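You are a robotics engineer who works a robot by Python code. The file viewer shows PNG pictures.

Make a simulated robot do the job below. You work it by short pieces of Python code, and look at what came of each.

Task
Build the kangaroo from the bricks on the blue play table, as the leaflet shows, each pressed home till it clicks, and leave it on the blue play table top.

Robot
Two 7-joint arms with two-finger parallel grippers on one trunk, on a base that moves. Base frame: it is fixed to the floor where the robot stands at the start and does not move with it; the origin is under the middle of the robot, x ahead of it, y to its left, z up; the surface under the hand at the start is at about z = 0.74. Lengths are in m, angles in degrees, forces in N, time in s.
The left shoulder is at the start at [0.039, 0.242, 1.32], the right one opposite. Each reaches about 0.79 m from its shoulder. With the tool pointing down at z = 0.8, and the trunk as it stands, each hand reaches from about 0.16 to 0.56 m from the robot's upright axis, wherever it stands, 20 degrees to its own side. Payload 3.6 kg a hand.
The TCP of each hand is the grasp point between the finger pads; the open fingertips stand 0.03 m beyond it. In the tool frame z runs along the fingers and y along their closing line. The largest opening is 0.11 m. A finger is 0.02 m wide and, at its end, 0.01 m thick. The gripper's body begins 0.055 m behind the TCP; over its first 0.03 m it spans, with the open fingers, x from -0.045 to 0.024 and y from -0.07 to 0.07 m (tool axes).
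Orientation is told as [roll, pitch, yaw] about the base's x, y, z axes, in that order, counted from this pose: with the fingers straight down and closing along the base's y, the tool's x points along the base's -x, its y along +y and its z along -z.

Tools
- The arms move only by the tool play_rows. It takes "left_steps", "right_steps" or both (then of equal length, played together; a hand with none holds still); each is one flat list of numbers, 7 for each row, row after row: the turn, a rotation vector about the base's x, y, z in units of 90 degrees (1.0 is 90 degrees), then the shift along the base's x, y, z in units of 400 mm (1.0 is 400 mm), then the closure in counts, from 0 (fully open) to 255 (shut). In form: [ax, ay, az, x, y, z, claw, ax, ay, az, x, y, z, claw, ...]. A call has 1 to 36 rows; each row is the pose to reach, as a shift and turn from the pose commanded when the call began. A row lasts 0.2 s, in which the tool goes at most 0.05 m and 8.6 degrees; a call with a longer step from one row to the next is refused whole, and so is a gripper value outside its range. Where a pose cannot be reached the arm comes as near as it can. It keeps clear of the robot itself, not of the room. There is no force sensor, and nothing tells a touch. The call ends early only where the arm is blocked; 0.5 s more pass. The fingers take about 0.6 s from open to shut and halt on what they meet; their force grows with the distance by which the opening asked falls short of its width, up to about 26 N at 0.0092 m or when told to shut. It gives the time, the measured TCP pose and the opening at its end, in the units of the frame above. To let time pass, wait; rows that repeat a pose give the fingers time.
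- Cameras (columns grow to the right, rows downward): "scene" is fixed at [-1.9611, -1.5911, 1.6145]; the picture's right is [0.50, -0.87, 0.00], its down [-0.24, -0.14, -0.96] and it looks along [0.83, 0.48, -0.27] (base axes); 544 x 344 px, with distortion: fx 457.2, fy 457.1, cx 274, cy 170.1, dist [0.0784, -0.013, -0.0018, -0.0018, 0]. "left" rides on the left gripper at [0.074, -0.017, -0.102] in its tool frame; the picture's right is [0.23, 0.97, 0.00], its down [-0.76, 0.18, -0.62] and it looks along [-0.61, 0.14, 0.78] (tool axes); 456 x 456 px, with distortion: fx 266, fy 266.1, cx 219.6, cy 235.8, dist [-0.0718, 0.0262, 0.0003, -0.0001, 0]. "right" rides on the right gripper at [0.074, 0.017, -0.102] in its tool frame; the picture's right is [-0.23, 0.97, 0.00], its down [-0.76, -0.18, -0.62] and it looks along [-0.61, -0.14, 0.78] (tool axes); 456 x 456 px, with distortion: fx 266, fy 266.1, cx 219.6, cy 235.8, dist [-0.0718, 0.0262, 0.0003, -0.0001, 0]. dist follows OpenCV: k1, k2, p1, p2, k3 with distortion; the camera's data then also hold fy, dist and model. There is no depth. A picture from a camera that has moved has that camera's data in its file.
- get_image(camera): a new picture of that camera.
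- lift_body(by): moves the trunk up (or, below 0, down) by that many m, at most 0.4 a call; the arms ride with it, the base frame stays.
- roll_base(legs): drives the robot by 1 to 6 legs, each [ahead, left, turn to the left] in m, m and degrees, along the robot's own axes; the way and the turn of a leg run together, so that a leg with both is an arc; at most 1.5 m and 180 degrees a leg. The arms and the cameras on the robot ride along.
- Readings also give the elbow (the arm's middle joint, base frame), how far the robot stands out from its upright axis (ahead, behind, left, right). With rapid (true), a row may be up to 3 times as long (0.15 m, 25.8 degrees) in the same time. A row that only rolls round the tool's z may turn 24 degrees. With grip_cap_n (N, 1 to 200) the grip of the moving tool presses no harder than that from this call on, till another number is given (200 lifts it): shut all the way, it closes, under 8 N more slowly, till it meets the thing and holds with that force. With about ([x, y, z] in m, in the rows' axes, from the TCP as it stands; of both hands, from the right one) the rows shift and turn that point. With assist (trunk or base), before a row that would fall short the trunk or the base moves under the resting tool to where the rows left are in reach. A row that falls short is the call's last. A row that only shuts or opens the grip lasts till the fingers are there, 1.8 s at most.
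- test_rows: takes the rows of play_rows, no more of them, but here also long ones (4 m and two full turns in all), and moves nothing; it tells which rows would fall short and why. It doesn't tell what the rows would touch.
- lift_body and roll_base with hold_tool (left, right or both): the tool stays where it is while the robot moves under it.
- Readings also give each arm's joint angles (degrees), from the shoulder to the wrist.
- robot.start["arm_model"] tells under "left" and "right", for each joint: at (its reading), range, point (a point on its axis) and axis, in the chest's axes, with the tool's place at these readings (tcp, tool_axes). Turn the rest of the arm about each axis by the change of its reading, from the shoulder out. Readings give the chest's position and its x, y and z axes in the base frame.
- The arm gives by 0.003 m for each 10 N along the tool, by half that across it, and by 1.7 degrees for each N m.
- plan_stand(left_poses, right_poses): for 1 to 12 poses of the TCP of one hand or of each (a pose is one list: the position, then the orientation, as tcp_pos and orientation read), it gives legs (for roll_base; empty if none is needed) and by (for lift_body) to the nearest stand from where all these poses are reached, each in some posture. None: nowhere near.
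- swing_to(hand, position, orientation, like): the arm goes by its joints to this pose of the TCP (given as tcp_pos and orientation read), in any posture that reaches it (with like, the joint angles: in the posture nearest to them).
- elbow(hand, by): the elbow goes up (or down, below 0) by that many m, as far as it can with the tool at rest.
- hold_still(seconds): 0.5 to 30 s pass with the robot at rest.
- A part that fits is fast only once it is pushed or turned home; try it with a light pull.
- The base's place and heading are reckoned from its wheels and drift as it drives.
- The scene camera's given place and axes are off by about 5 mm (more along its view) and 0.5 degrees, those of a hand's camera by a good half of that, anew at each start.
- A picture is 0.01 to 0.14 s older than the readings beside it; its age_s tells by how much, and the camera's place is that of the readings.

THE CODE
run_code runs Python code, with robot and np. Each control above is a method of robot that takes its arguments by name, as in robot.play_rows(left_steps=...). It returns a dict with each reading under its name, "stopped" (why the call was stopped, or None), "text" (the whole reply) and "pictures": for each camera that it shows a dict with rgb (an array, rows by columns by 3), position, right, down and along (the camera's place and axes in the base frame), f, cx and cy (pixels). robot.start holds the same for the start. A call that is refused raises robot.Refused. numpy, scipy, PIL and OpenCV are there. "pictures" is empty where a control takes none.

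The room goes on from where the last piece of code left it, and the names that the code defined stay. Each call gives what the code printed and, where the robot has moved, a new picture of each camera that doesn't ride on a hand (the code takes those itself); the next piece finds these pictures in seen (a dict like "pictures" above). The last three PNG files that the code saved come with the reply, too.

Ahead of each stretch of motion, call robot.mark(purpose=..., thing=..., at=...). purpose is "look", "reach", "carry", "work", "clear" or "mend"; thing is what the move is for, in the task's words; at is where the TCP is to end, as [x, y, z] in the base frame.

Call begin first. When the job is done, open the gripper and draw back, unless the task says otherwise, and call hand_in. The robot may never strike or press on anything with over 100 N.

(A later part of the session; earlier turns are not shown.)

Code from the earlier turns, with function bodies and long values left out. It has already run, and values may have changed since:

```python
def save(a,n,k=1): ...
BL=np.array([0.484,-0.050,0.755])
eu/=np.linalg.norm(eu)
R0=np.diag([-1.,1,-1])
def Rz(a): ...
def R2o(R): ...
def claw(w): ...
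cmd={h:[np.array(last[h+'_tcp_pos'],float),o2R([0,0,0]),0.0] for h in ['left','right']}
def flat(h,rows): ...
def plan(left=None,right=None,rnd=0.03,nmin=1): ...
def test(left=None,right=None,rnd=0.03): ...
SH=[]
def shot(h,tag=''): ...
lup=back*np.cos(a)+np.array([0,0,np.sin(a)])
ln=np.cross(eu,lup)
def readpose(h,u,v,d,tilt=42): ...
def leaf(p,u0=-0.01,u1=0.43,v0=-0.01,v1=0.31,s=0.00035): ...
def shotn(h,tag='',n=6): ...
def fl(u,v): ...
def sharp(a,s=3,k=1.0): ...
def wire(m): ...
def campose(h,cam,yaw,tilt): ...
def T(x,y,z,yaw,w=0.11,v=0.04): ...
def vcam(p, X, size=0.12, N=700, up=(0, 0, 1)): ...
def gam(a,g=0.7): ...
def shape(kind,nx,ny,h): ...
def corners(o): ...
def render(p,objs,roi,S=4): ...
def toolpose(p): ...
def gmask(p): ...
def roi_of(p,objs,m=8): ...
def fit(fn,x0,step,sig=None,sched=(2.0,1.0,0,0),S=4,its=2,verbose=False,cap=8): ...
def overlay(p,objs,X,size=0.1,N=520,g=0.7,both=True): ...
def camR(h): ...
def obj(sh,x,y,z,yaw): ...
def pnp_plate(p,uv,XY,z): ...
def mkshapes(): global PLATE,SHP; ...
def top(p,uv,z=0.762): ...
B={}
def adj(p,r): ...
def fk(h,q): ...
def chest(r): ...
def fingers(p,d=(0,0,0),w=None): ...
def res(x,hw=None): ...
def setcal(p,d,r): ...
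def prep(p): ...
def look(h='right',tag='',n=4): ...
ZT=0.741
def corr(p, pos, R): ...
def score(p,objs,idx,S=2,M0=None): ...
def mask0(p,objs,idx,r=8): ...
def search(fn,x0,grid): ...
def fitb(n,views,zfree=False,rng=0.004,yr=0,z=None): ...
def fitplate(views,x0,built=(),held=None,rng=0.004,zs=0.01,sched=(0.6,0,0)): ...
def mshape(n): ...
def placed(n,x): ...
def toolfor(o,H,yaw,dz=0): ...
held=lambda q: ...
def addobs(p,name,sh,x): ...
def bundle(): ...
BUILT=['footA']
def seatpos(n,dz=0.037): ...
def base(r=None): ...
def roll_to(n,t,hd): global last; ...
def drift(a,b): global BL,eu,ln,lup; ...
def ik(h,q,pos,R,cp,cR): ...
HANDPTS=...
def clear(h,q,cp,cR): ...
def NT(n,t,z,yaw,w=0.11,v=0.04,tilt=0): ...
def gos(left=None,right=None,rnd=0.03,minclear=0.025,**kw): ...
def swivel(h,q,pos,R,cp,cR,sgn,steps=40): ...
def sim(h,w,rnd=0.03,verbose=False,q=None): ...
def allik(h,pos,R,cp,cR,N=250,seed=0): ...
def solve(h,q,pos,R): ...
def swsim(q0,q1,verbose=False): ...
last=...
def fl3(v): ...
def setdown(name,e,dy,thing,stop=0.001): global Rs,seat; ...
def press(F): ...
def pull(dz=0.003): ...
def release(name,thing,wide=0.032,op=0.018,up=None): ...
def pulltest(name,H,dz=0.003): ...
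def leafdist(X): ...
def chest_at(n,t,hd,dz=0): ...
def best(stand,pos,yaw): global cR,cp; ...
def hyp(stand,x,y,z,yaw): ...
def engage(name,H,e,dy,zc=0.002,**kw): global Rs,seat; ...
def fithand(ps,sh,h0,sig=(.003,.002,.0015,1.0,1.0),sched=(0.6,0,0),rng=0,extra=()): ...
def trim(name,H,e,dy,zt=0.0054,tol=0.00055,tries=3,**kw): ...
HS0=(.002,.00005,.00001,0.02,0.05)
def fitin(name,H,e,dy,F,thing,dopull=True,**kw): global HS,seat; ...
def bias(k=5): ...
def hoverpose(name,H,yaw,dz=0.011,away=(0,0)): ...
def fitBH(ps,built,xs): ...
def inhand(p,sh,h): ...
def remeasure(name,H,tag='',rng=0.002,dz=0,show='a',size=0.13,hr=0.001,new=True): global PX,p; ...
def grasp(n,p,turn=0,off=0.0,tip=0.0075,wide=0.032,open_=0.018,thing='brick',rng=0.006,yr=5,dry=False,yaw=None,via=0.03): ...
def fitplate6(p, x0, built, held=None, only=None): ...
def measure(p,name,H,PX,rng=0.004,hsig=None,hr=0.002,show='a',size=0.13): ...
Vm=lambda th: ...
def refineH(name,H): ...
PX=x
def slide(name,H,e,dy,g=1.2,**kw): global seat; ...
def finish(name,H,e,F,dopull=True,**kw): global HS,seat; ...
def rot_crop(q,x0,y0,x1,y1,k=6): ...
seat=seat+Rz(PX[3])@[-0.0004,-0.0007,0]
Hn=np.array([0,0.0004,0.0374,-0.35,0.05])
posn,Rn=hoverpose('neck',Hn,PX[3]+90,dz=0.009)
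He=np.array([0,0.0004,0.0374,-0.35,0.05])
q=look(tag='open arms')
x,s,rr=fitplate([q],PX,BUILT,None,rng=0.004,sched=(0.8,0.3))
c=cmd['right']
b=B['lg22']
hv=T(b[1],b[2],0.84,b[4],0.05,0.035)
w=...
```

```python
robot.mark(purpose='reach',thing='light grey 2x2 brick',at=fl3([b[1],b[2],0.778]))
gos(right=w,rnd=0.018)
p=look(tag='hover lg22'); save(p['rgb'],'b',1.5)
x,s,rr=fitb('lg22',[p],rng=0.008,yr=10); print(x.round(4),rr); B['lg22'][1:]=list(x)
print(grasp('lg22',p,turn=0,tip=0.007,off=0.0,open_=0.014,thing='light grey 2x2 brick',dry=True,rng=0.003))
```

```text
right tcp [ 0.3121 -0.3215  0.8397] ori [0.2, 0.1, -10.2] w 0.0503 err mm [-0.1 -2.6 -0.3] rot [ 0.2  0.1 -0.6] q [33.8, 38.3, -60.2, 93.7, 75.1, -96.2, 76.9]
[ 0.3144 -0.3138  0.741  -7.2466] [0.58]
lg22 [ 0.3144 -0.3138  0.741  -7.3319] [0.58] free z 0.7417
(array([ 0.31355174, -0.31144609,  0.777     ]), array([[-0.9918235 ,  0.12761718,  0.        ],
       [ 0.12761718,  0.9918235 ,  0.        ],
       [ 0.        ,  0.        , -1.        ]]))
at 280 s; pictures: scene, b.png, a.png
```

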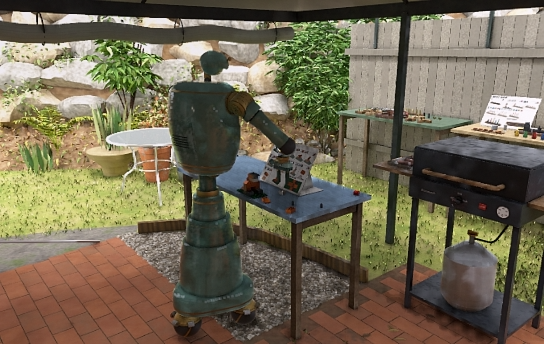

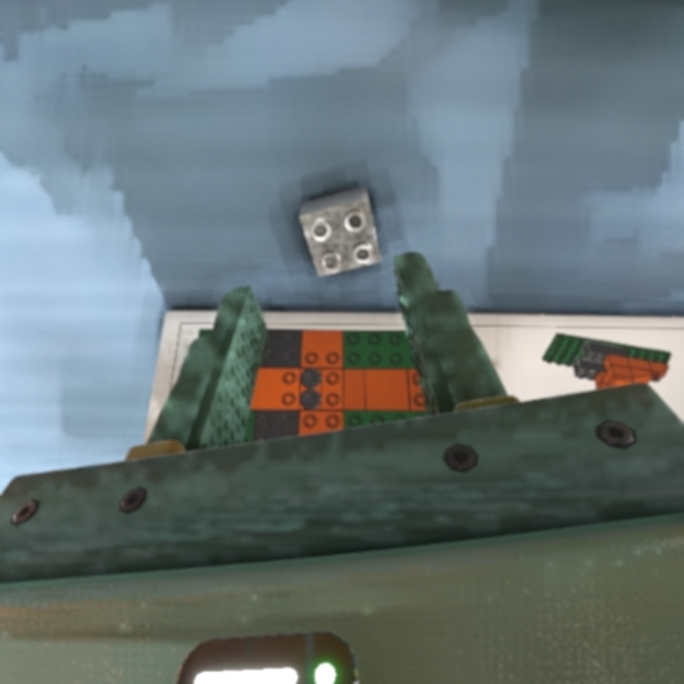

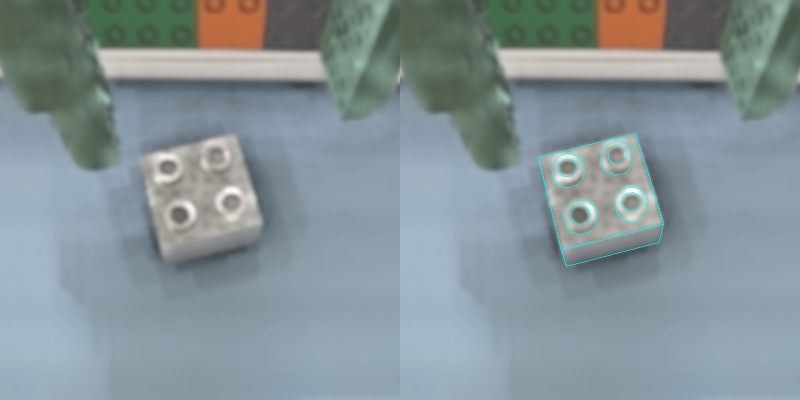

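```python
H=grasp('lg22',p,turn=0,tip=0.007,off=0.0,open_=0.014,thing='light grey 2x2 brick',rng=0.003)
print(SH[-1]['pt'])
pos,R=hoverpose('neck',H,PX[3]+90,dz=0.009)
c=cmd['right']
w=[[c[0]+[-0.004,0.002,0.06],c[1],255,0.035],
   [np.array([0.285,-0.25,0.925]),Rz(-15)@R0,255,0.04],
   [pos+[0.003,-0.005,0.02],R,255,0.03],[pos,R,255,0.012]]
sim('right',w,0.02)
for r_ in plan(None,w,0.02)['right']: print(r_[0].round(3), (Rz(-PX[3])@(r_[0]-PX[:3])/0.016+[6,3,0]).round(1)[:2], R2o(r_[1]).round(0))
```

```text
lg22 [ 0.3144 -0.3138  0.741  -7.2928] [0.58] free z 0.7413
right tcp [ 0.3118 -0.3137  0.7774] ori [0.3, -0.1, -7.6] w 0.0306 err mm [-1.8 -2.3  0.4] rot [ 0.3 -0.1 -0.3] q [31.3, 32.2, -61.7, 80.8, 66.8, -85.3, 66.3]
in hand [-0.0015  0.0004  0.0374 -0.352   0.0633] [0.78]
[ 0.31294082 -0.31225438  0.77773106]
min clearance arm,wrist,hand [0.112 0.065 0.027] end [0.285 0.248 0.22 ] elbow [ 0.107 -0.424  1.077] q [  37.   27.  -73.  118.   84. -124.  135.]
[ 0.313 -0.311  0.788] [13.4 11.5] [ 0.  0. -7.]
[ 0.311 -0.31   0.814] [13.4 11.4] [ 0.  0. -7.]
[ 0.307 -0.302  0.847] [13.  10.9] [ 0.  0. -8.]
[ 0.298 -0.282  0.878] [12.   9.9] [  0.   0. -11.]
[ 0.289 -0.261  0.909] [11.1  8.9] [  0.   0. -14.]
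[ 0.277 -0.238  0.926] [10.1  7.6] [  0.   0. -16.]
[ 0.261 -0.214  0.929] [9.1 6.2] [  0.   0. -19.]
[ 0.246 -0.19   0.932] [8.1 4.7] [  0.   0. -21.]
[ 0.234 -0.172  0.93 ] [7.4 3.5] [  0.   0. -23.]
[ 0.229 -0.165  0.924] [7.  3.1] [  0.   0. -23.]
[ 0.227 -0.162  0.914] [6.9 2.9] [  0.   0. -23.]
at 282 s; pictures: scene, a.png, b.png
```

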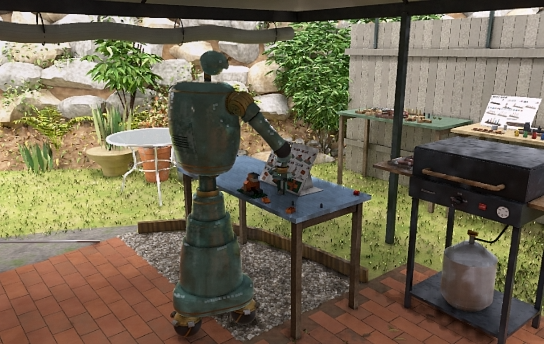

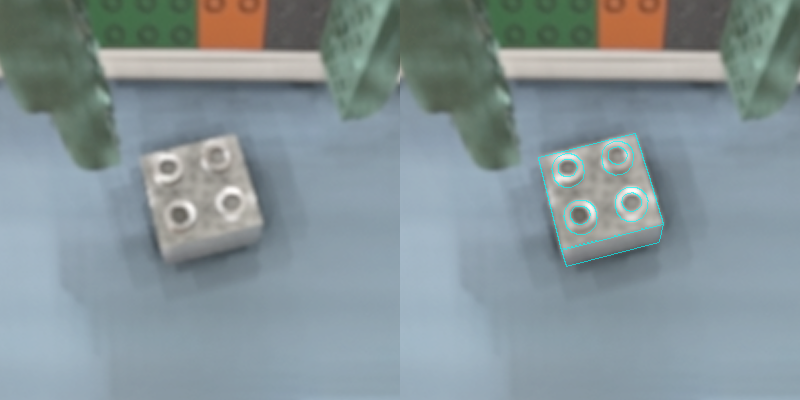

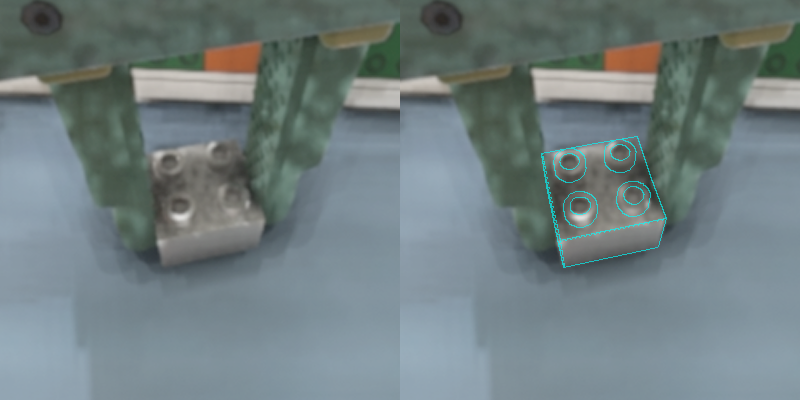

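```python
robot.mark(purpose='carry',thing='light grey 2x2 brick',at=fl3(pos-[0,0,0.009]))
gos(right=w,rnd=0.02)
HS=HS0; H,e,dy=remeasure('neck',H,'hover',rng=0.005,size=0.17,show='c'); H,e,dy=refineH('neck',H)
```

```text
right tcp [ 0.2271 -0.1647  0.9147] ori [0.4, -0.1, -23.9] w 0.0306 err mm [-0.3 -2.2  0.3] rot [ 0.3 -0.3 -0.7] q [36.3, 27.8, -72.8, 118.6, 83.0, -123.4, 135.7]
plate [   0.2334   -0.1491    0.7411 -113.482 ] [-0.09  0.01] [0.56] hand [-0.001   0.0374] [0.53] | off [0.66 1.36 8.59] yaw -0.20 (90) pt-cmd [-0.7 -2.6  1.3]
H z: planned 37.4, reading 36.5, grip picture 38.1, hover picture 36.8 -> 37.3
plate [   0.2334   -0.1491    0.7411 -113.4708] [-0.09  0.01] [0.53] hand [-0.0009  0.0373] [0.53] | off [0.63 1.27 8.78] yaw -0.21 (90) pt-cmd [-0.7 -2.6  1.3]
at 284 s; pictures: scene, c.png
```

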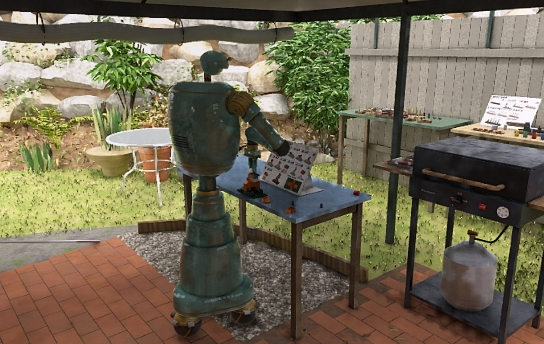

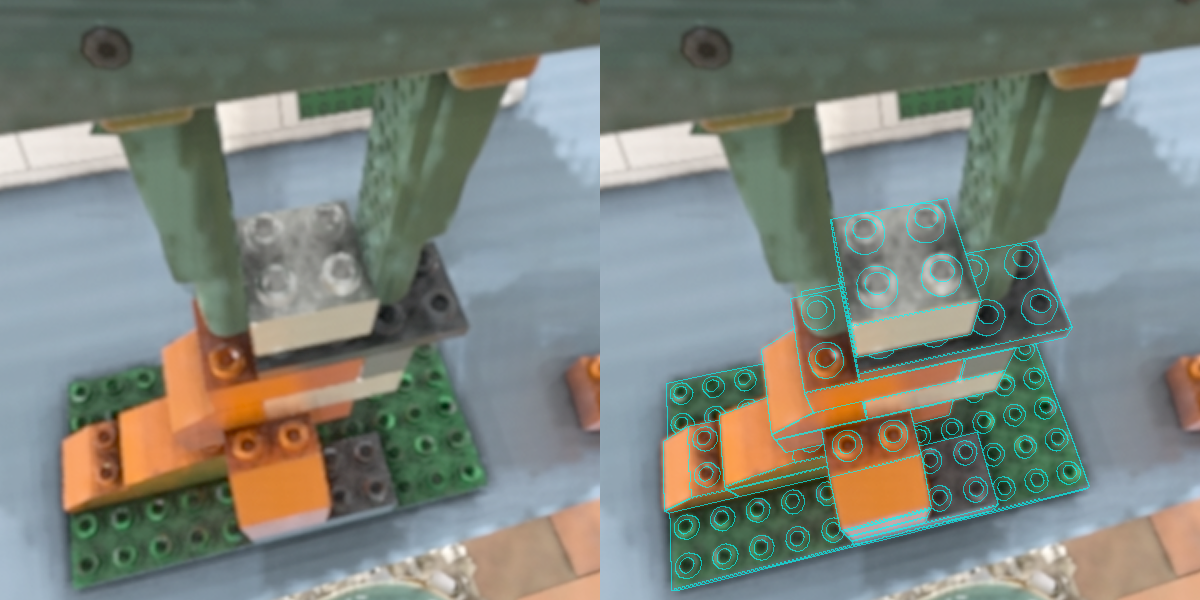

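```python
robot.mark(purpose='work',thing='light grey 2x2 brick',at=fl3(cmd['right'][0]-e))
HS=HS0
H,e,dy=trim('neck',H,e,dy,size=0.15)
H,e,dy=engage('neck',H,e,dy,size=0.13)
```

```text
plate [   0.2336   -0.1488    0.7417 -113.4623] [-0.06  0.03] [0.52] hand [-0.0009  0.0373] [0.52] | off [0.17 0.43 6.05] yaw -0.19 (90) pt-cmd [-0.3 -2.4  2.6]
right tcp [ 0.2256 -0.1637  0.9077] ori [0.3, -0.2, -23.6] w 0.0306 err mm [-0.9 -2.3  0.6] rot [ 0.2 -0.3 -0.6] q [35.5, 27.6, -72.9, 117.9, 81.4, -122.3, 134.5]
plate [   0.2341   -0.1484    0.7408 -113.5757] [-0.08 -0.06] [0.53] hand [-0.0009  0.0373] [0.56] | off [0.2  0.16 2.53] yaw 0.02 (90) pt-cmd [ 0.  -2.2  2.1]
at 285 s; pictures: scene, a.png
```

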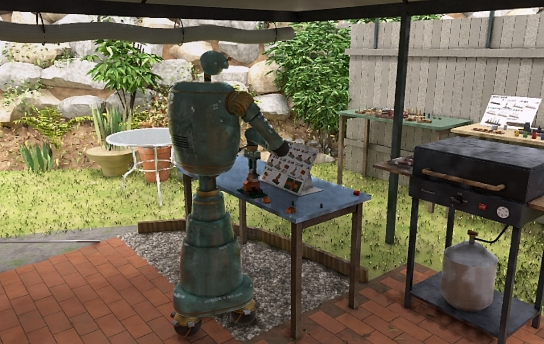

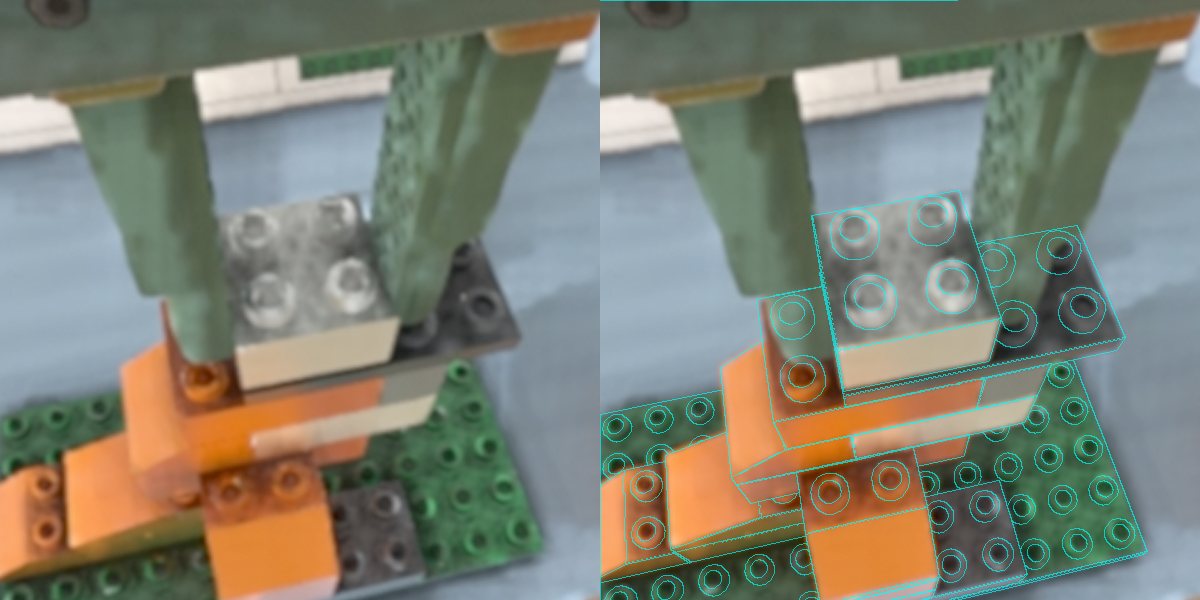

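```python
H,e,dy,ok=finish('neck',H,e,16,size=0.13); print(ok)
```

```text
right tcp [ 0.2261 -0.1627  0.904 ] ori [0.3, -0.2, -23.6] w 0.0306 err mm [-0.4 -1.3  4.2] rot [ 0.2 -0.3 -0.6] q [35.3, 27.4, -73.0, 117.2, 80.7, -121.8, 133.9]
plate [   0.233    -0.1486    0.7405 -113.5663] [ 0.08 -0.03] [0.53] hand [-0.0008  0.0369] [0.63] | off [ 0.04 -0.04 -0.19] yaw 0.08 (90) pt-cmd [-1.  -2.1  6. ]
travel 2.72
right tcp [ 0.224  -0.1646  0.9065] ori [0.0, 0.2, -23.6] w 0.0306 err mm [-2.5 -3.2 -1.1] rot [ 0.1  0.2 -0.6] q [35.7, 27.5, -73.1, 117.5, 81.8, -122.5, 134.7]
plate [   0.2321   -0.1487    0.743  -113.5989] [0.01 0.22] [0.53] hand [-0.0008  0.0367] [0.61] | off [-0.06 -0.04  0.07] yaw 0.04 (90) pt-cmd [-1.7 -2.   0.8]
FAST
True
at 287 s; pictures: scene, b.png, c.png
```

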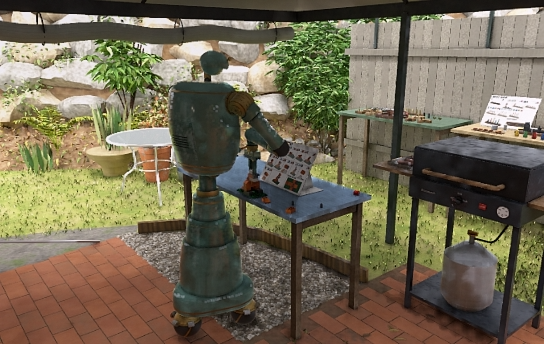

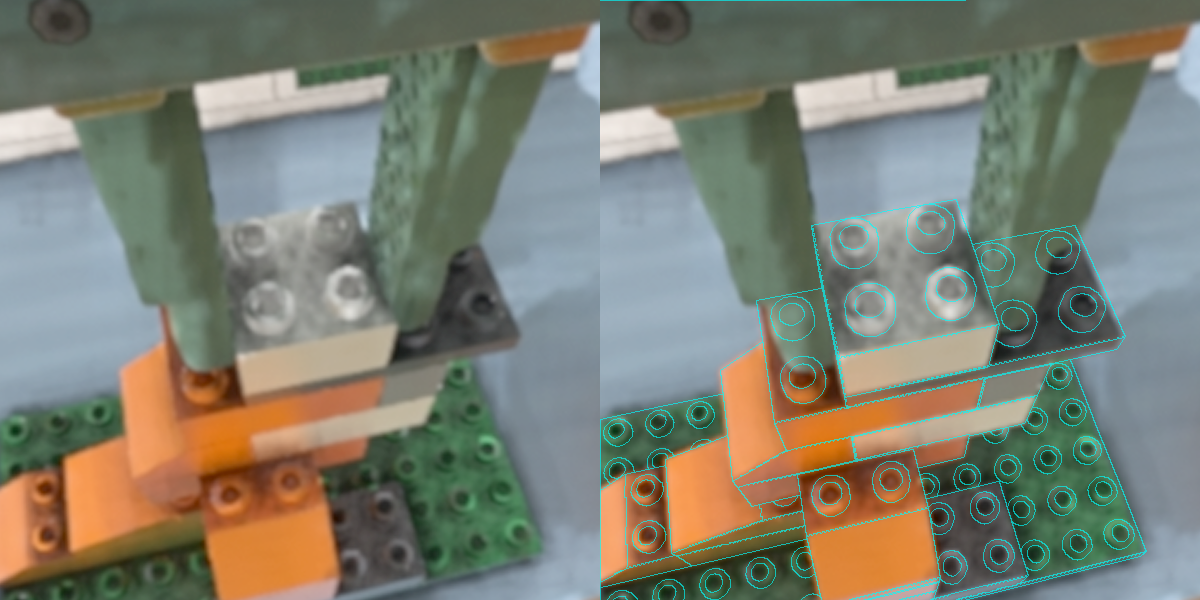

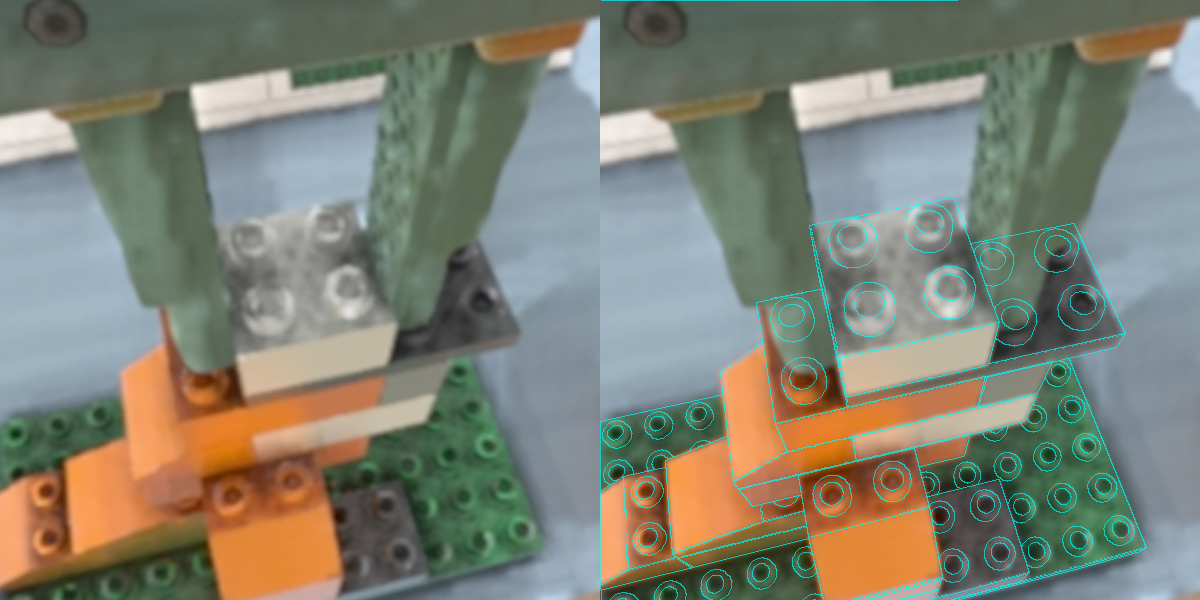

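```python
c=cmd['right']; b=B['o23r']
hv=T(b[1],b[2],0.84,b[4],0.05,0.045); hv[0]-=bias()+hv[1][:,0]*0.008
w=[[seat+[0,0,0.04],c[1],claw(0.052),0.015],
   [np.array([0.17,-0.29,0.93]),Rz(-15)@R0,claw(0.05),0.045],hv]
sim('right',w+[[hv[0]-[0,0,0.066],hv[1],0]],0.018); r=test(right=w+[[hv[0]-[0,0,0.066],hv[1],0]])
```

```text
min clearance arm,wrist,hand [0.267 0.228 0.199] end [0.267 0.228 0.199] elbow [-0.068 -0.572  1.202] q [  6.  74. -64. 100.  58. -45.  49.]
14 rows: every row is in reach
at 287 s; pictures: scene
```

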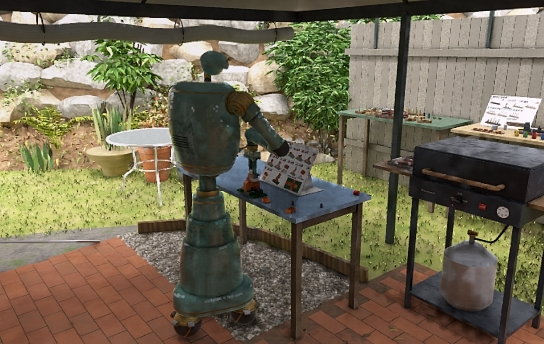

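```python
release('neck','light grey 2x2 brick',op=0.020)
w[0][0]=seat+[0,0,0.045]
robot.mark(purpose='reach',thing='orange 2x3 brick',at=fl3([hv[0][0],hv[0][1],0.775]))
gos(right=w,rnd=0.018)
p=look(tag='hover o23r'); save(p['rgb'],'b',1.5)
print(grasp('o23r',p,turn=0,tip=0.0045,off=0.008,open_=0.014,thing='orange 2x3 brick',dry=True,rng=0.006))
```

```text
right tcp [ 0.0802 -0.5021  0.8399] ori [0.2, -0.1, -4.9] w 0.0497 err mm [-0.4 -1.5 -0.1] rot [ 0.2 -0.1 -0.6] q [6.5, 84.6, -63.8, 113.1, 61.2, -46.9, 54.0]
o23r [ 0.0725 -0.502   0.741  -4.4378] [0.55] free z 0.7383
(array([ 0.08039316, -0.50168741,  0.7745    ]), array([[-0.99700192,  0.07737684,  0.        ],
       [ 0.07737684,  0.99700192,  0.        ],
       [ 0.        ,  0.        , -1.        ]]))
at 292 s; pictures: scene, b.png, a.png
```

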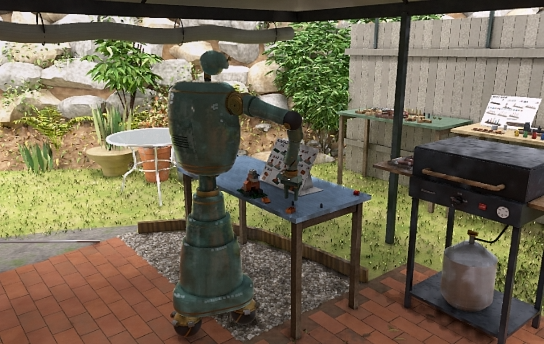

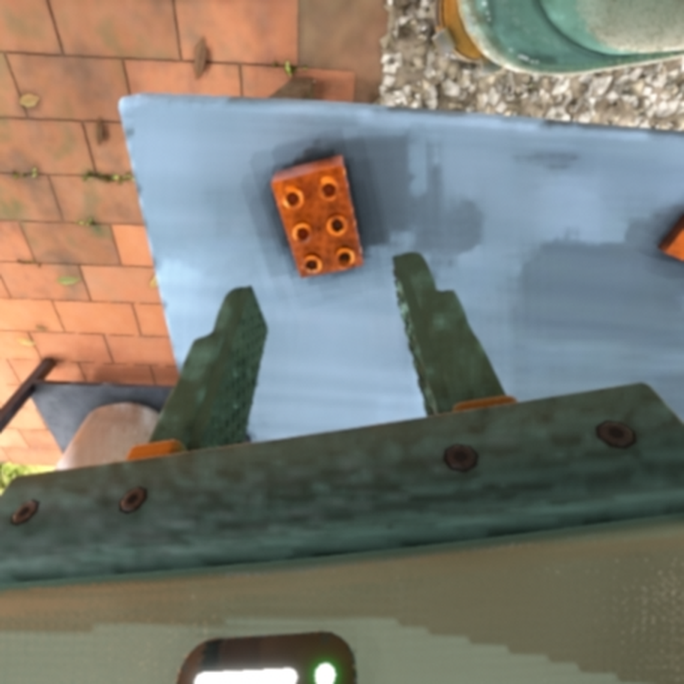

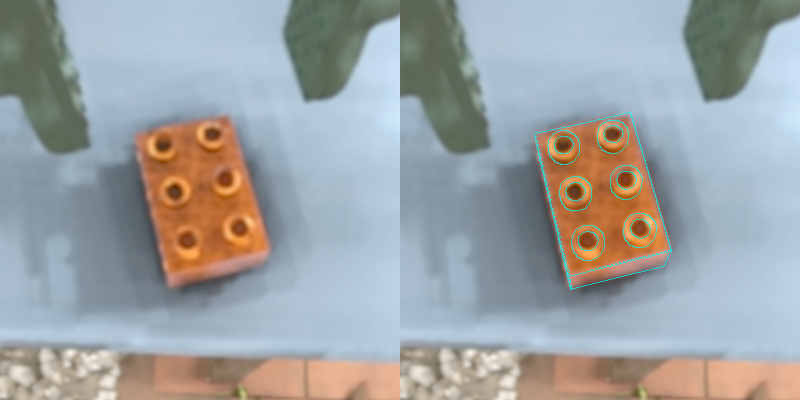

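```python
H=grasp('o23r',p,turn=0,tip=0.0045,off=0.008,open_=0.014,thing='orange 2x3 brick',rng=0.003)
print(SH[-1]['pt'])
pos,R=hoverpose('head',H,PX[3]+180,dz=0.009)
c=cmd['right']
w=[[c[0]+[0.004,0.0,0.06],c[1],255,0.035],
   [np.array([0.17,-0.31,0.935]),Rz(42)@R0,255,0.045],
   [pos+[-0.012,-0.035,0.022],R,255,0.035],
   [pos+[0,0,0.014],R,255,0.02],[pos,R,255,0.012]]
sim('right',w,0.02)
for r_ in plan(None,w,0.02)['right']: print(r_[0].round(3), (Rz(-PX[3])@(r_[0]-PX[:3])/0.016+[6,3,0]).round(1)[:2], R2o(r_[1]).round(0))
```

```text
o23r [ 0.0725 -0.502   0.741  -4.5265] [0.56] free z 0.7384
right tcp [ 0.0785 -0.5027  0.7742] ori [0.2, 0.0, -4.9] w 0.0308 err mm [-1.9 -1.  -0.3] rot [ 0.2 -0.  -0.4] q [5.8, 73.7, -64.8, 99.7, 58.6, -43.9, 49.0]
in hand [ 6.600e-03  2.000e-04  3.490e-02 -3.505e-01  1.213e-01] [0.56]
[ 0.08007874 -0.50308628  0.77580735]
min clearance arm,wrist,hand [0.272 0.231 0.181] end [0.28  0.257 0.195] elbow [ 0.117 -0.428  1.088] q [  40.   28.  -74.  120.   88. -126.   50.]
[ 0.081 -0.502  0.786] [30.   3.1] [ 0.  0. -5.]
[ 0.083 -0.502  0.814] [30.   3.2] [ 0.  0. -5.]
[ 0.091 -0.486  0.842] [28.9  3.3] [ 0.  0. -1.]
[ 0.105 -0.455  0.859] [26.7  3.3] [0. 0. 7.]
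[ 0.119 -0.423  0.876] [24.6  3.4] [ 0.  0. 14.]
[ 0.133 -0.392  0.892] [22.4  3.4] [ 0.  0. 22.]
[ 0.148 -0.36   0.909] [20.3  3.4] [ 0.  0. 30.]
[ 0.162 -0.329  0.925] [18.1  3.4] [ 0.  0. 37.]
[ 0.174 -0.301  0.936] [16.2  3.4] [ 0.  0. 44.]
[ 0.184 -0.273  0.941] [14.4  3.3] [ 0.  0. 50.]
[ 0.195 -0.246  0.945] [12.5  3.3] [ 0.  0. 56.]
[ 0.206 -0.218  0.95 ] [10.7  3.2] [ 0.  0. 62.]
[ 0.215 -0.195  0.951] [9.1 3.1] [ 0.  0. 66.]
[ 0.222 -0.177  0.948] [7.9 3. ] [ 0.  0. 66.]
[ 0.226 -0.163  0.941] [7. 3.] [ 0.  0. 66.]
[ 0.227 -0.162  0.931] [6.9 3. ] [ 0.  0. 66.]
at 294 s; pictures: scene, a.png, b.png
```

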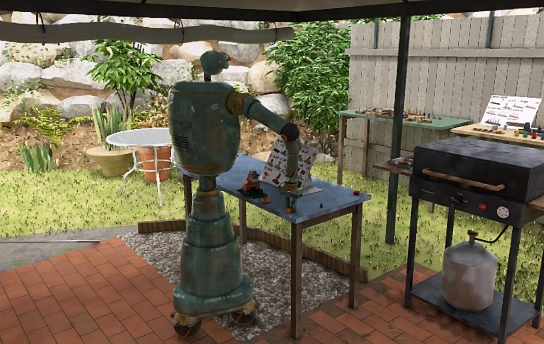

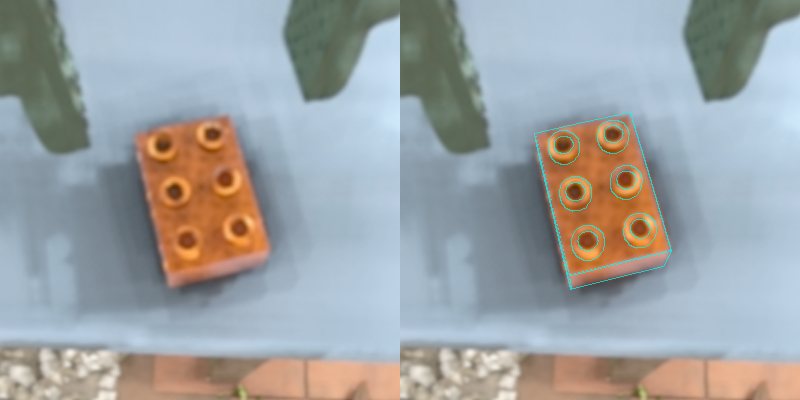

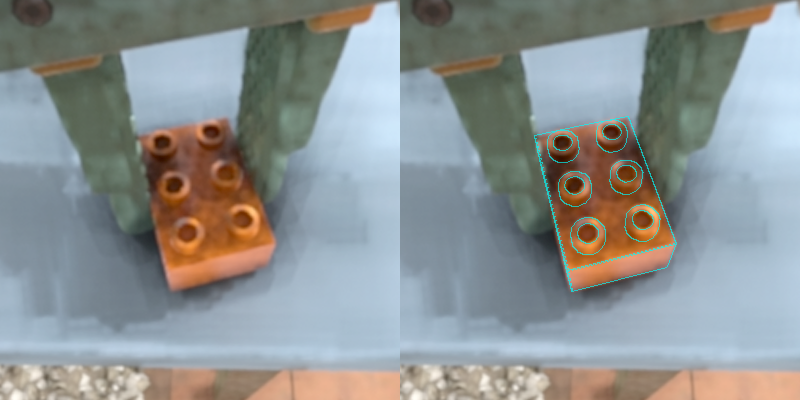

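```python
robot.mark(purpose='carry',thing='orange 2x3 brick',at=fl3(pos-[0,0,0.009]))
gos(right=w,rnd=0.02)
HS=HS0; H,e,dy=remeasure('head',H,'hover',rng=0.005,size=0.15,show='c'); H,e,dy=refineH('head',H)
```

```text
right tcp [ 0.2258 -0.1641  0.9316] ori [0.1, -0.2, 66.0] w 0.0308 err mm [-0.8 -1.8  0.3] rot [ 0.2  0.  -0.4] q [40.7, 28.5, -75.4, 120.8, 87.3, -124.0, 50.0]
plate [   0.233    -0.1498    0.7396 -113.5267] [-0.08  0.21] [0.59] hand [0.0069 0.0349] [0.57] | off [-1.72 -1.22  9.02] yaw -0.37 (180) pt-cmd [-0.4 -1.5  0.2]
H z: planned 34.9, reading 34.6, grip picture 34.4, hover picture 34.7 -> 34.7
plate [   0.2331   -0.1498    0.7395 -113.5471] [-0.1   0.21] [0.57] hand [0.007  0.0347] [0.57] | off [-1.57 -1.26  9.33] yaw -0.38 (180) pt-cmd [-0.4 -1.5  0.2]
at 298 s; pictures: scene, c.png
```

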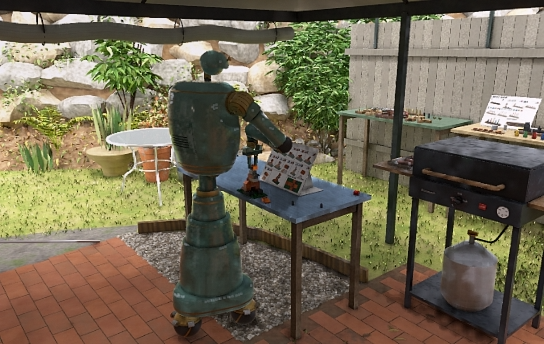

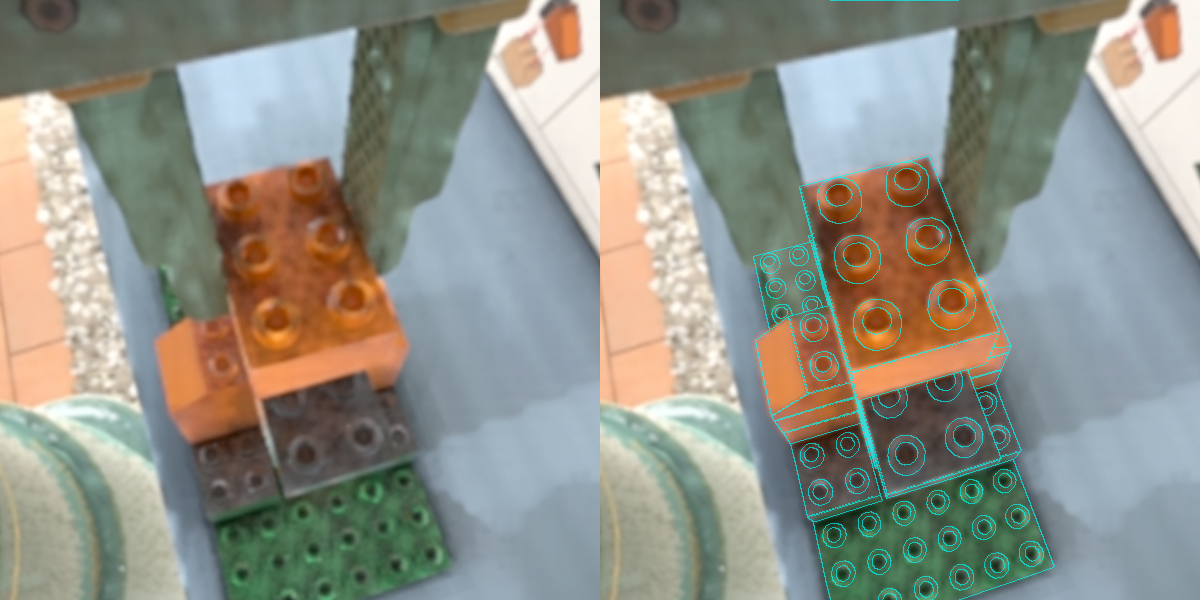

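```python
robot.mark(purpose='work',thing='orange 2x3 brick',at=fl3(cmd['right'][0]-e))
HS=HS0
H,e,dy=trim('head',H,e,dy,size=0.15)
H,e,dy=engage('head',H,e,dy,size=0.13)
```

```text
plate [   0.2336   -0.1496    0.7403 -113.5341] [-0.18  0.16] [0.58] hand [0.007  0.0347] [0.58] | off [-0.45 -0.2   5.96] yaw 0.10 (-180) pt-cmd [ 0.2 -1.1  1.4]
right tcp [ 0.2264 -0.1662  0.9238] ori [0.0, -0.1, 66.5] w 0.0308 err mm [-0.6 -1.9  0.2] rot [ 0.1 -0.  -0.3] q [39.9, 28.6, -75.3, 120.0, 85.6, -122.8, 47.9]
plate [   0.2312   -0.1497    0.7405 -113.3603] [-0.07  0.2 ] [0.59] hand [0.007  0.0347] [0.6] | off [-0.41  0.    2.57] yaw 0.02 (-180) pt-cmd [-2. -1.  2.]
at 299 s; pictures: scene, a.png
```

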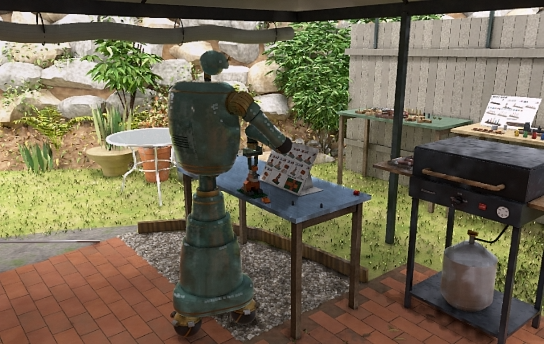

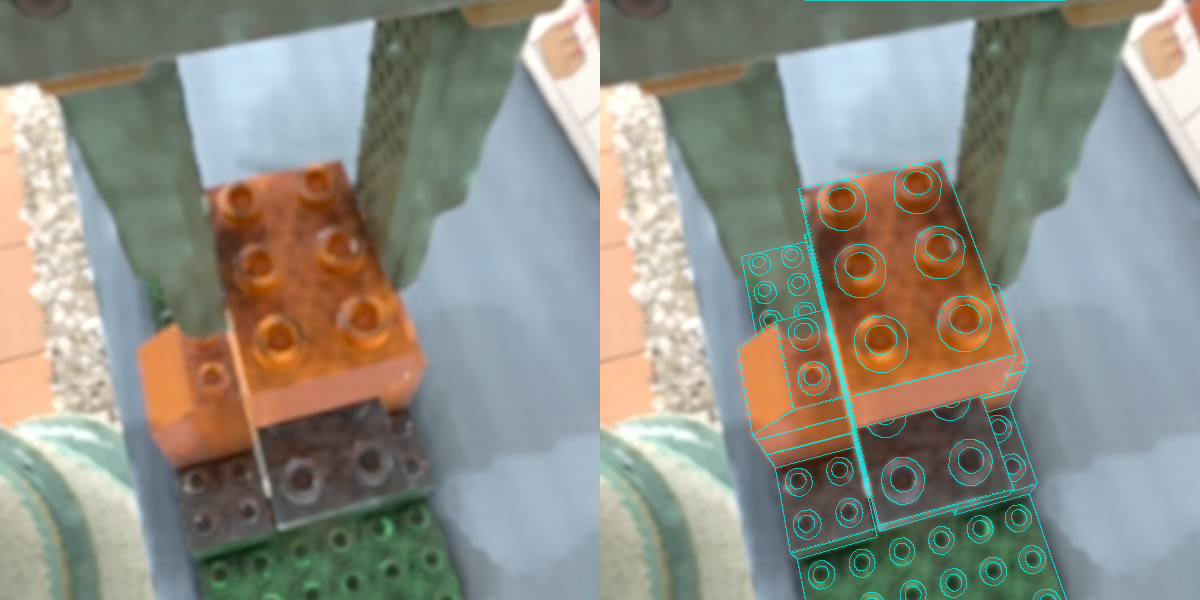

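```python
H,e,dy,ok=finish('head',H,e,16,size=0.13); print(ok)
```

```text
right tcp [ 0.2258 -0.165   0.9199] ori [0.0, -0.1, 66.4] w 0.0308 err mm [-1.2 -0.7  3.6] rot [ 0.1 -0.  -0.4] q [39.5, 28.4, -75.4, 119.2, 84.9, -122.3, 47.2]
plate [   0.2323   -0.1495    0.7396 -113.2588] [-0.16  0.18] [0.57] hand [0.0071 0.0344] [0.55] | off [-0.38 -0.   -0.72] yaw -0.13 (180) pt-cmd [-0.8 -0.7  5. ]
travel 3.29
right tcp [ 0.2258 -0.1656  0.922 ] ori [0.1, -0.2, 66.5] w 0.0308 err mm [-1.2 -1.3 -2.1] rot [ 0.2  0.  -0.3] q [39.9, 28.6, -75.5, 119.7, 85.5, -122.5, 47.6]
plate [   0.2316   -0.1498    0.743  -113.2484] [-0.    0.12] [0.57] hand [0.0071 0.0344] [0.56] | off [-0.35 -0.09 -0.55] yaw -0.12 (180) pt-cmd [-1.7 -1.1  0.6]
FAST
True
at 300 s; pictures: scene, b.png, c.png
```

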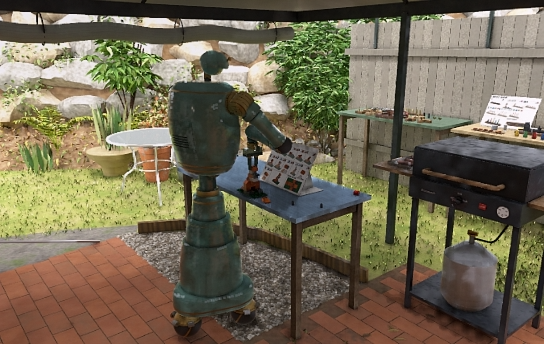

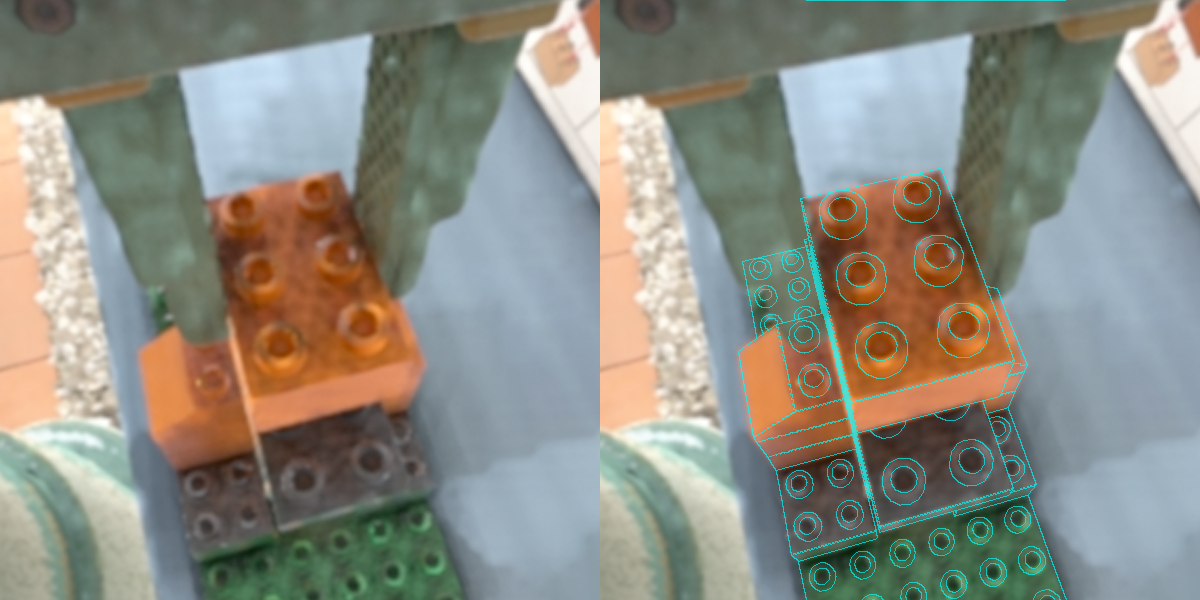

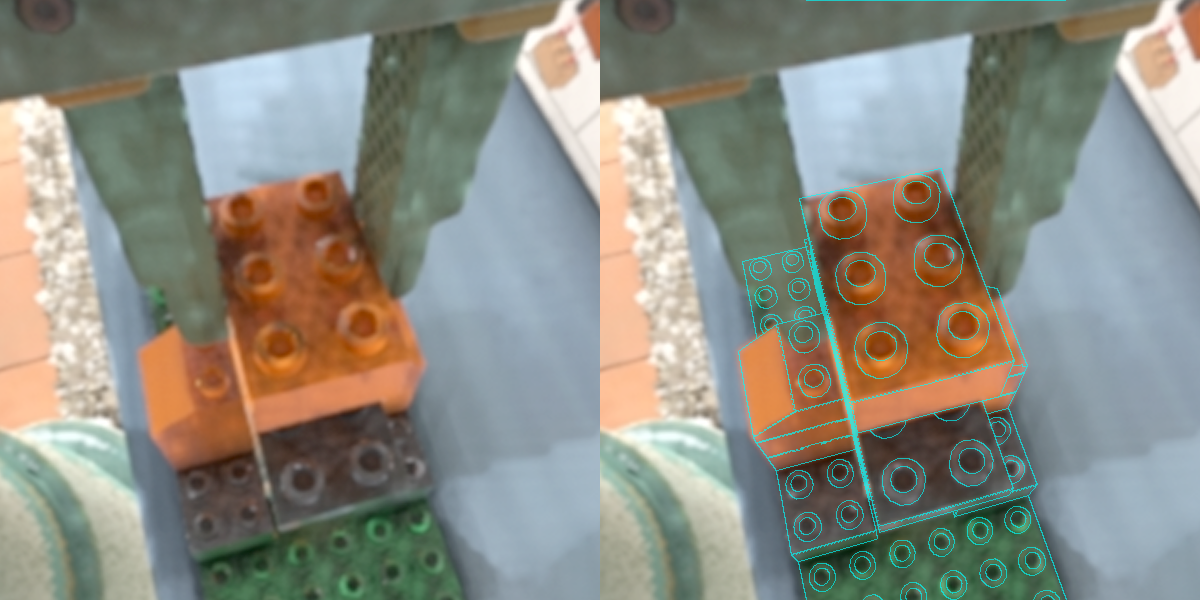

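```python
c=cmd['right']; b=B['r1']; ye=PX[3]+90
hv=T(b[1],b[2],0.835,ye,0.034,0.045); hv[0]-=bias()
w=[[seat+[0,0,0.042],c[1],claw(0.054),0.015],
   [np.array([0.195,-0.30,0.945]),Rz(22)@R0,claw(0.045),0.045],hv]
sim('right',w+[[hv[0]-[0,0,0.06],hv[1],0]],0.018); r=test(right=w+[[hv[0]-[0,0,0.06],hv[1],0]])
release('head','orange 2x3 brick',op=0.022)
robot.mark(purpose='reach',thing='round 1x1 brick',at=fl3([hv[0][0],hv[0][1],0.777]))
gos(right=w,rnd=0.018)
p=look(tag='hover r1'); save(p['rgb'],'b',1.5)
print(grasp('r1',p,turn=0,tip=0.007,off=0.0,wide=0.016,open_=0.016,thing='round 1x1 brick',dry=True,rng=0.006,yr=0,yaw=ye))
```

```text
min clearance arm,wrist,hand [0.179 0.136 0.1  ] end [0.179 0.136 0.1  ] elbow [-0.033 -0.545  1.148] q [ 14.  61. -58.  95.  66. -64.  69.]
17 rows: every row is in reach
right tcp [ 0.1747 -0.4615  0.8343] ori [0.1, -0.1, -23.7] w 0.0348 err mm [-0.3 -1.9 -0.7] rot [ 0.1 -0.1 -0.4] q [15.8, 69.2, -57.3, 107.3, 71.2, -68.9, 74.7]
r1 [ 0.1743 -0.4598  0.741  -0.4934] [0.55] free z 0.7420
(array([ 0.17452926, -0.45847249,  0.777     ]), array([[-0.91873066,  0.39488476,  0.        ],
       [ 0.39488476,  0.91873066,  0.        ],
       [ 0.        ,  0.        , -1.        ]]))
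at 306 s; pictures: scene, b.png, a.png
```

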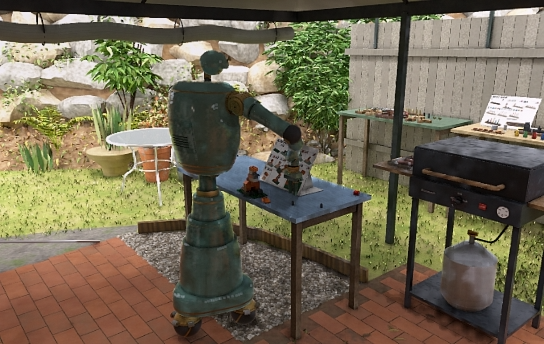

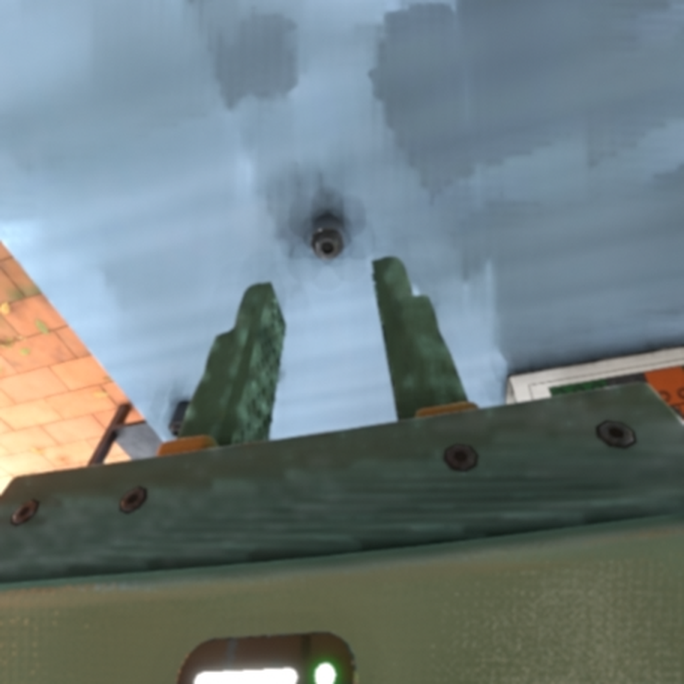

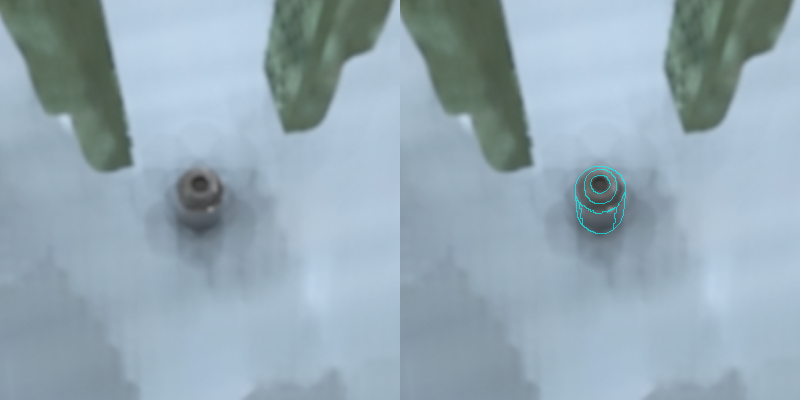

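```python
H=grasp('r1',p,turn=0,tip=0.007,off=0.0,wide=0.016,open_=0.016,thing='round 1x1 brick',rng=0.003,yr=0,yaw=ye)
print(SH[-1]['pt'])
pos,R=hoverpose('earB',H,PX[3]+90,dz=0.009)
c=cmd['right']
w=[[c[0]+[0.0,0.003,0.06],c[1],255,0.035],
   [np.array([0.21,-0.30,0.955]),R,255,0.045],
   [pos+[-0.01,-0.03,0.022],R,255,0.035],
   [pos+[0,0,0.014],R,255,0.02],[pos,R,255,0.012]]
sim('right',w,0.02)
for r_ in plan(None,w,0.02)['right']: print(r_[0].round(3), (Rz(-PX[3])@(r_[0]-PX[:3])/0.016+[6,3,0]).round(1)[:2], R2o(r_[1]).round(0))
```

```text
r1 [ 0.1742 -0.4598  0.741  -0.4934] [0.56] free z 0.7407
right tcp [ 0.1738 -0.4582  0.7763] ori [0.1, 0.0, -23.7] w 0.0145 err mm [-0.7  0.3 -0.7] rot [ 0.1 -0.  -0.4] q [14.3, 61.2, -58.6, 95.9, 66.2, -63.6, 69.6]
in hand [-0.0008  0.0004  0.0374 -0.3498  0.0531] [0.53]
[ 0.17428871 -0.45895906  0.7784619 ]
min clearance arm,wrist,hand [0.185 0.142 0.107] end [0.272 0.261 0.233] elbow [ 0.133 -0.426  1.098] q [  43.   27.  -74.  121.   93. -129.  143.]
[ 0.174 -0.458  0.788] [25.1  7.3] [  0.   0. -23.]
[ 0.174 -0.457  0.813] [25.1  7.3] [  0.   0. -23.]
[ 0.177 -0.445  0.844] [24.3  7.1] [  0.   0. -23.]
[ 0.184 -0.412  0.87 ] [22.3  6.7] [  0.   0. -23.]
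[ 0.192 -0.379  0.895] [20.2  6.3] [  0.   0. -23.]
[ 0.2   -0.345  0.921] [18.  6.] [  0.   0. -23.]
[ 0.207 -0.312  0.946] [15.9  5.6] [  0.   0. -23.]
[ 0.213 -0.281  0.958] [14.   5.1] [  0.   0. -23.]
[ 0.217 -0.248  0.964] [12.   4.6] [  0.   0. -23.]
[ 0.222 -0.216  0.97 ] [10.1  4. ] [  0.   0. -23.]
[ 0.227 -0.19   0.972] [8.4 3.7] [  0.   0. -23.]
[ 0.232 -0.172  0.969] [7.3 3.5] [  0.   0. -23.]
[ 0.236 -0.16   0.961] [6.5 3.4] [  0.   0. -23.]
[ 0.236 -0.159  0.952] [6.5 3.4] [  0.   0. -23.]
at 307 s; pictures: scene, a.png, b.png
```

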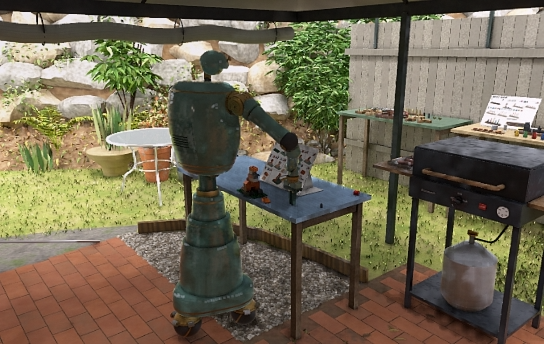

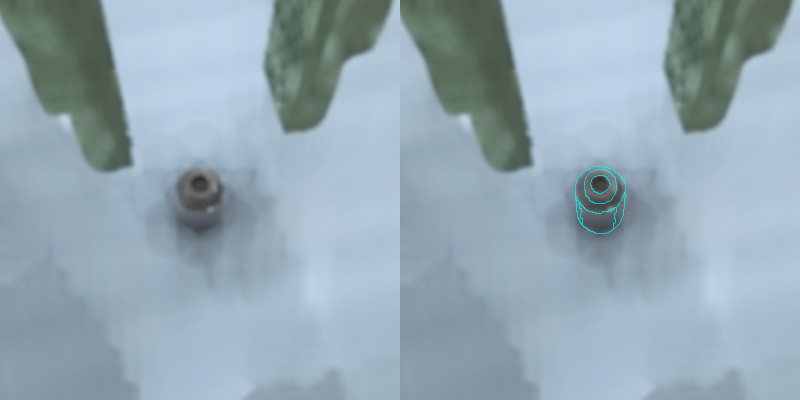

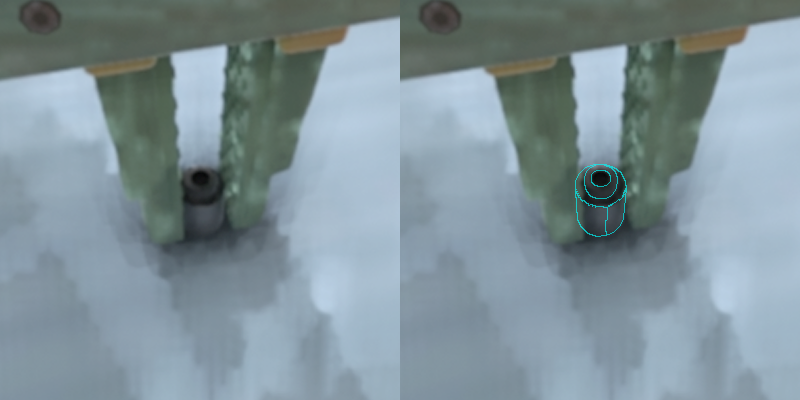

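```python
print([j['range'] for j in robot.start['arm_model']['right']['joints']] if 'joints' in robot.start['arm_model']['right'] else robot.start['arm_model']['right'].keys())
robot.mark(purpose='carry',thing='round 1x1 brick',at=fl3(pos-[0,0,0.009]))
gos(right=w,rnd=0.02)
HS=HS0; H,e,dy=remeasure('earB',H,'hover',rng=0.005,size=0.12,show='c'); H,e,dy=refineH('earB',H)
```

```text
dict_keys(['at', 'range', 'point', 'axis', 'slides', 'tcp', 'tool_axes'])
right tcp [ 0.2344 -0.1611  0.9512] ori [0.1, 0.0, -23.7] w 0.0145 err mm [-1.5 -2.2 -1. ] rot [ 0.1 -0.  -0.4] q [43.0, 27.1, -73.9, 121.5, 93.0, -128.7, 143.4]
plate [   0.2338   -0.1491    0.7408 -113.4522] [ 0.08 -0.05] [0.54] hand [-0.0006  0.0374] [0.52] | off [ 1.4  -1.35  8.17] yaw 0.00 (90) pt-cmd [-0.5 -1.7  1.3]
H z: planned 37.4, reading 37.3, grip picture 37.1, hover picture 39.0 -> 37.6
plate [   0.2337   -0.149     0.741  -113.4168] [ 0.07 -0.11] [0.54] hand [-0.0006  0.0376] [0.51] | off [ 1.43 -1.18  7.77] yaw 0.00 (90) pt-cmd [-0.5 -1.7  1.3]
at 311 s; pictures: scene, c.png
```

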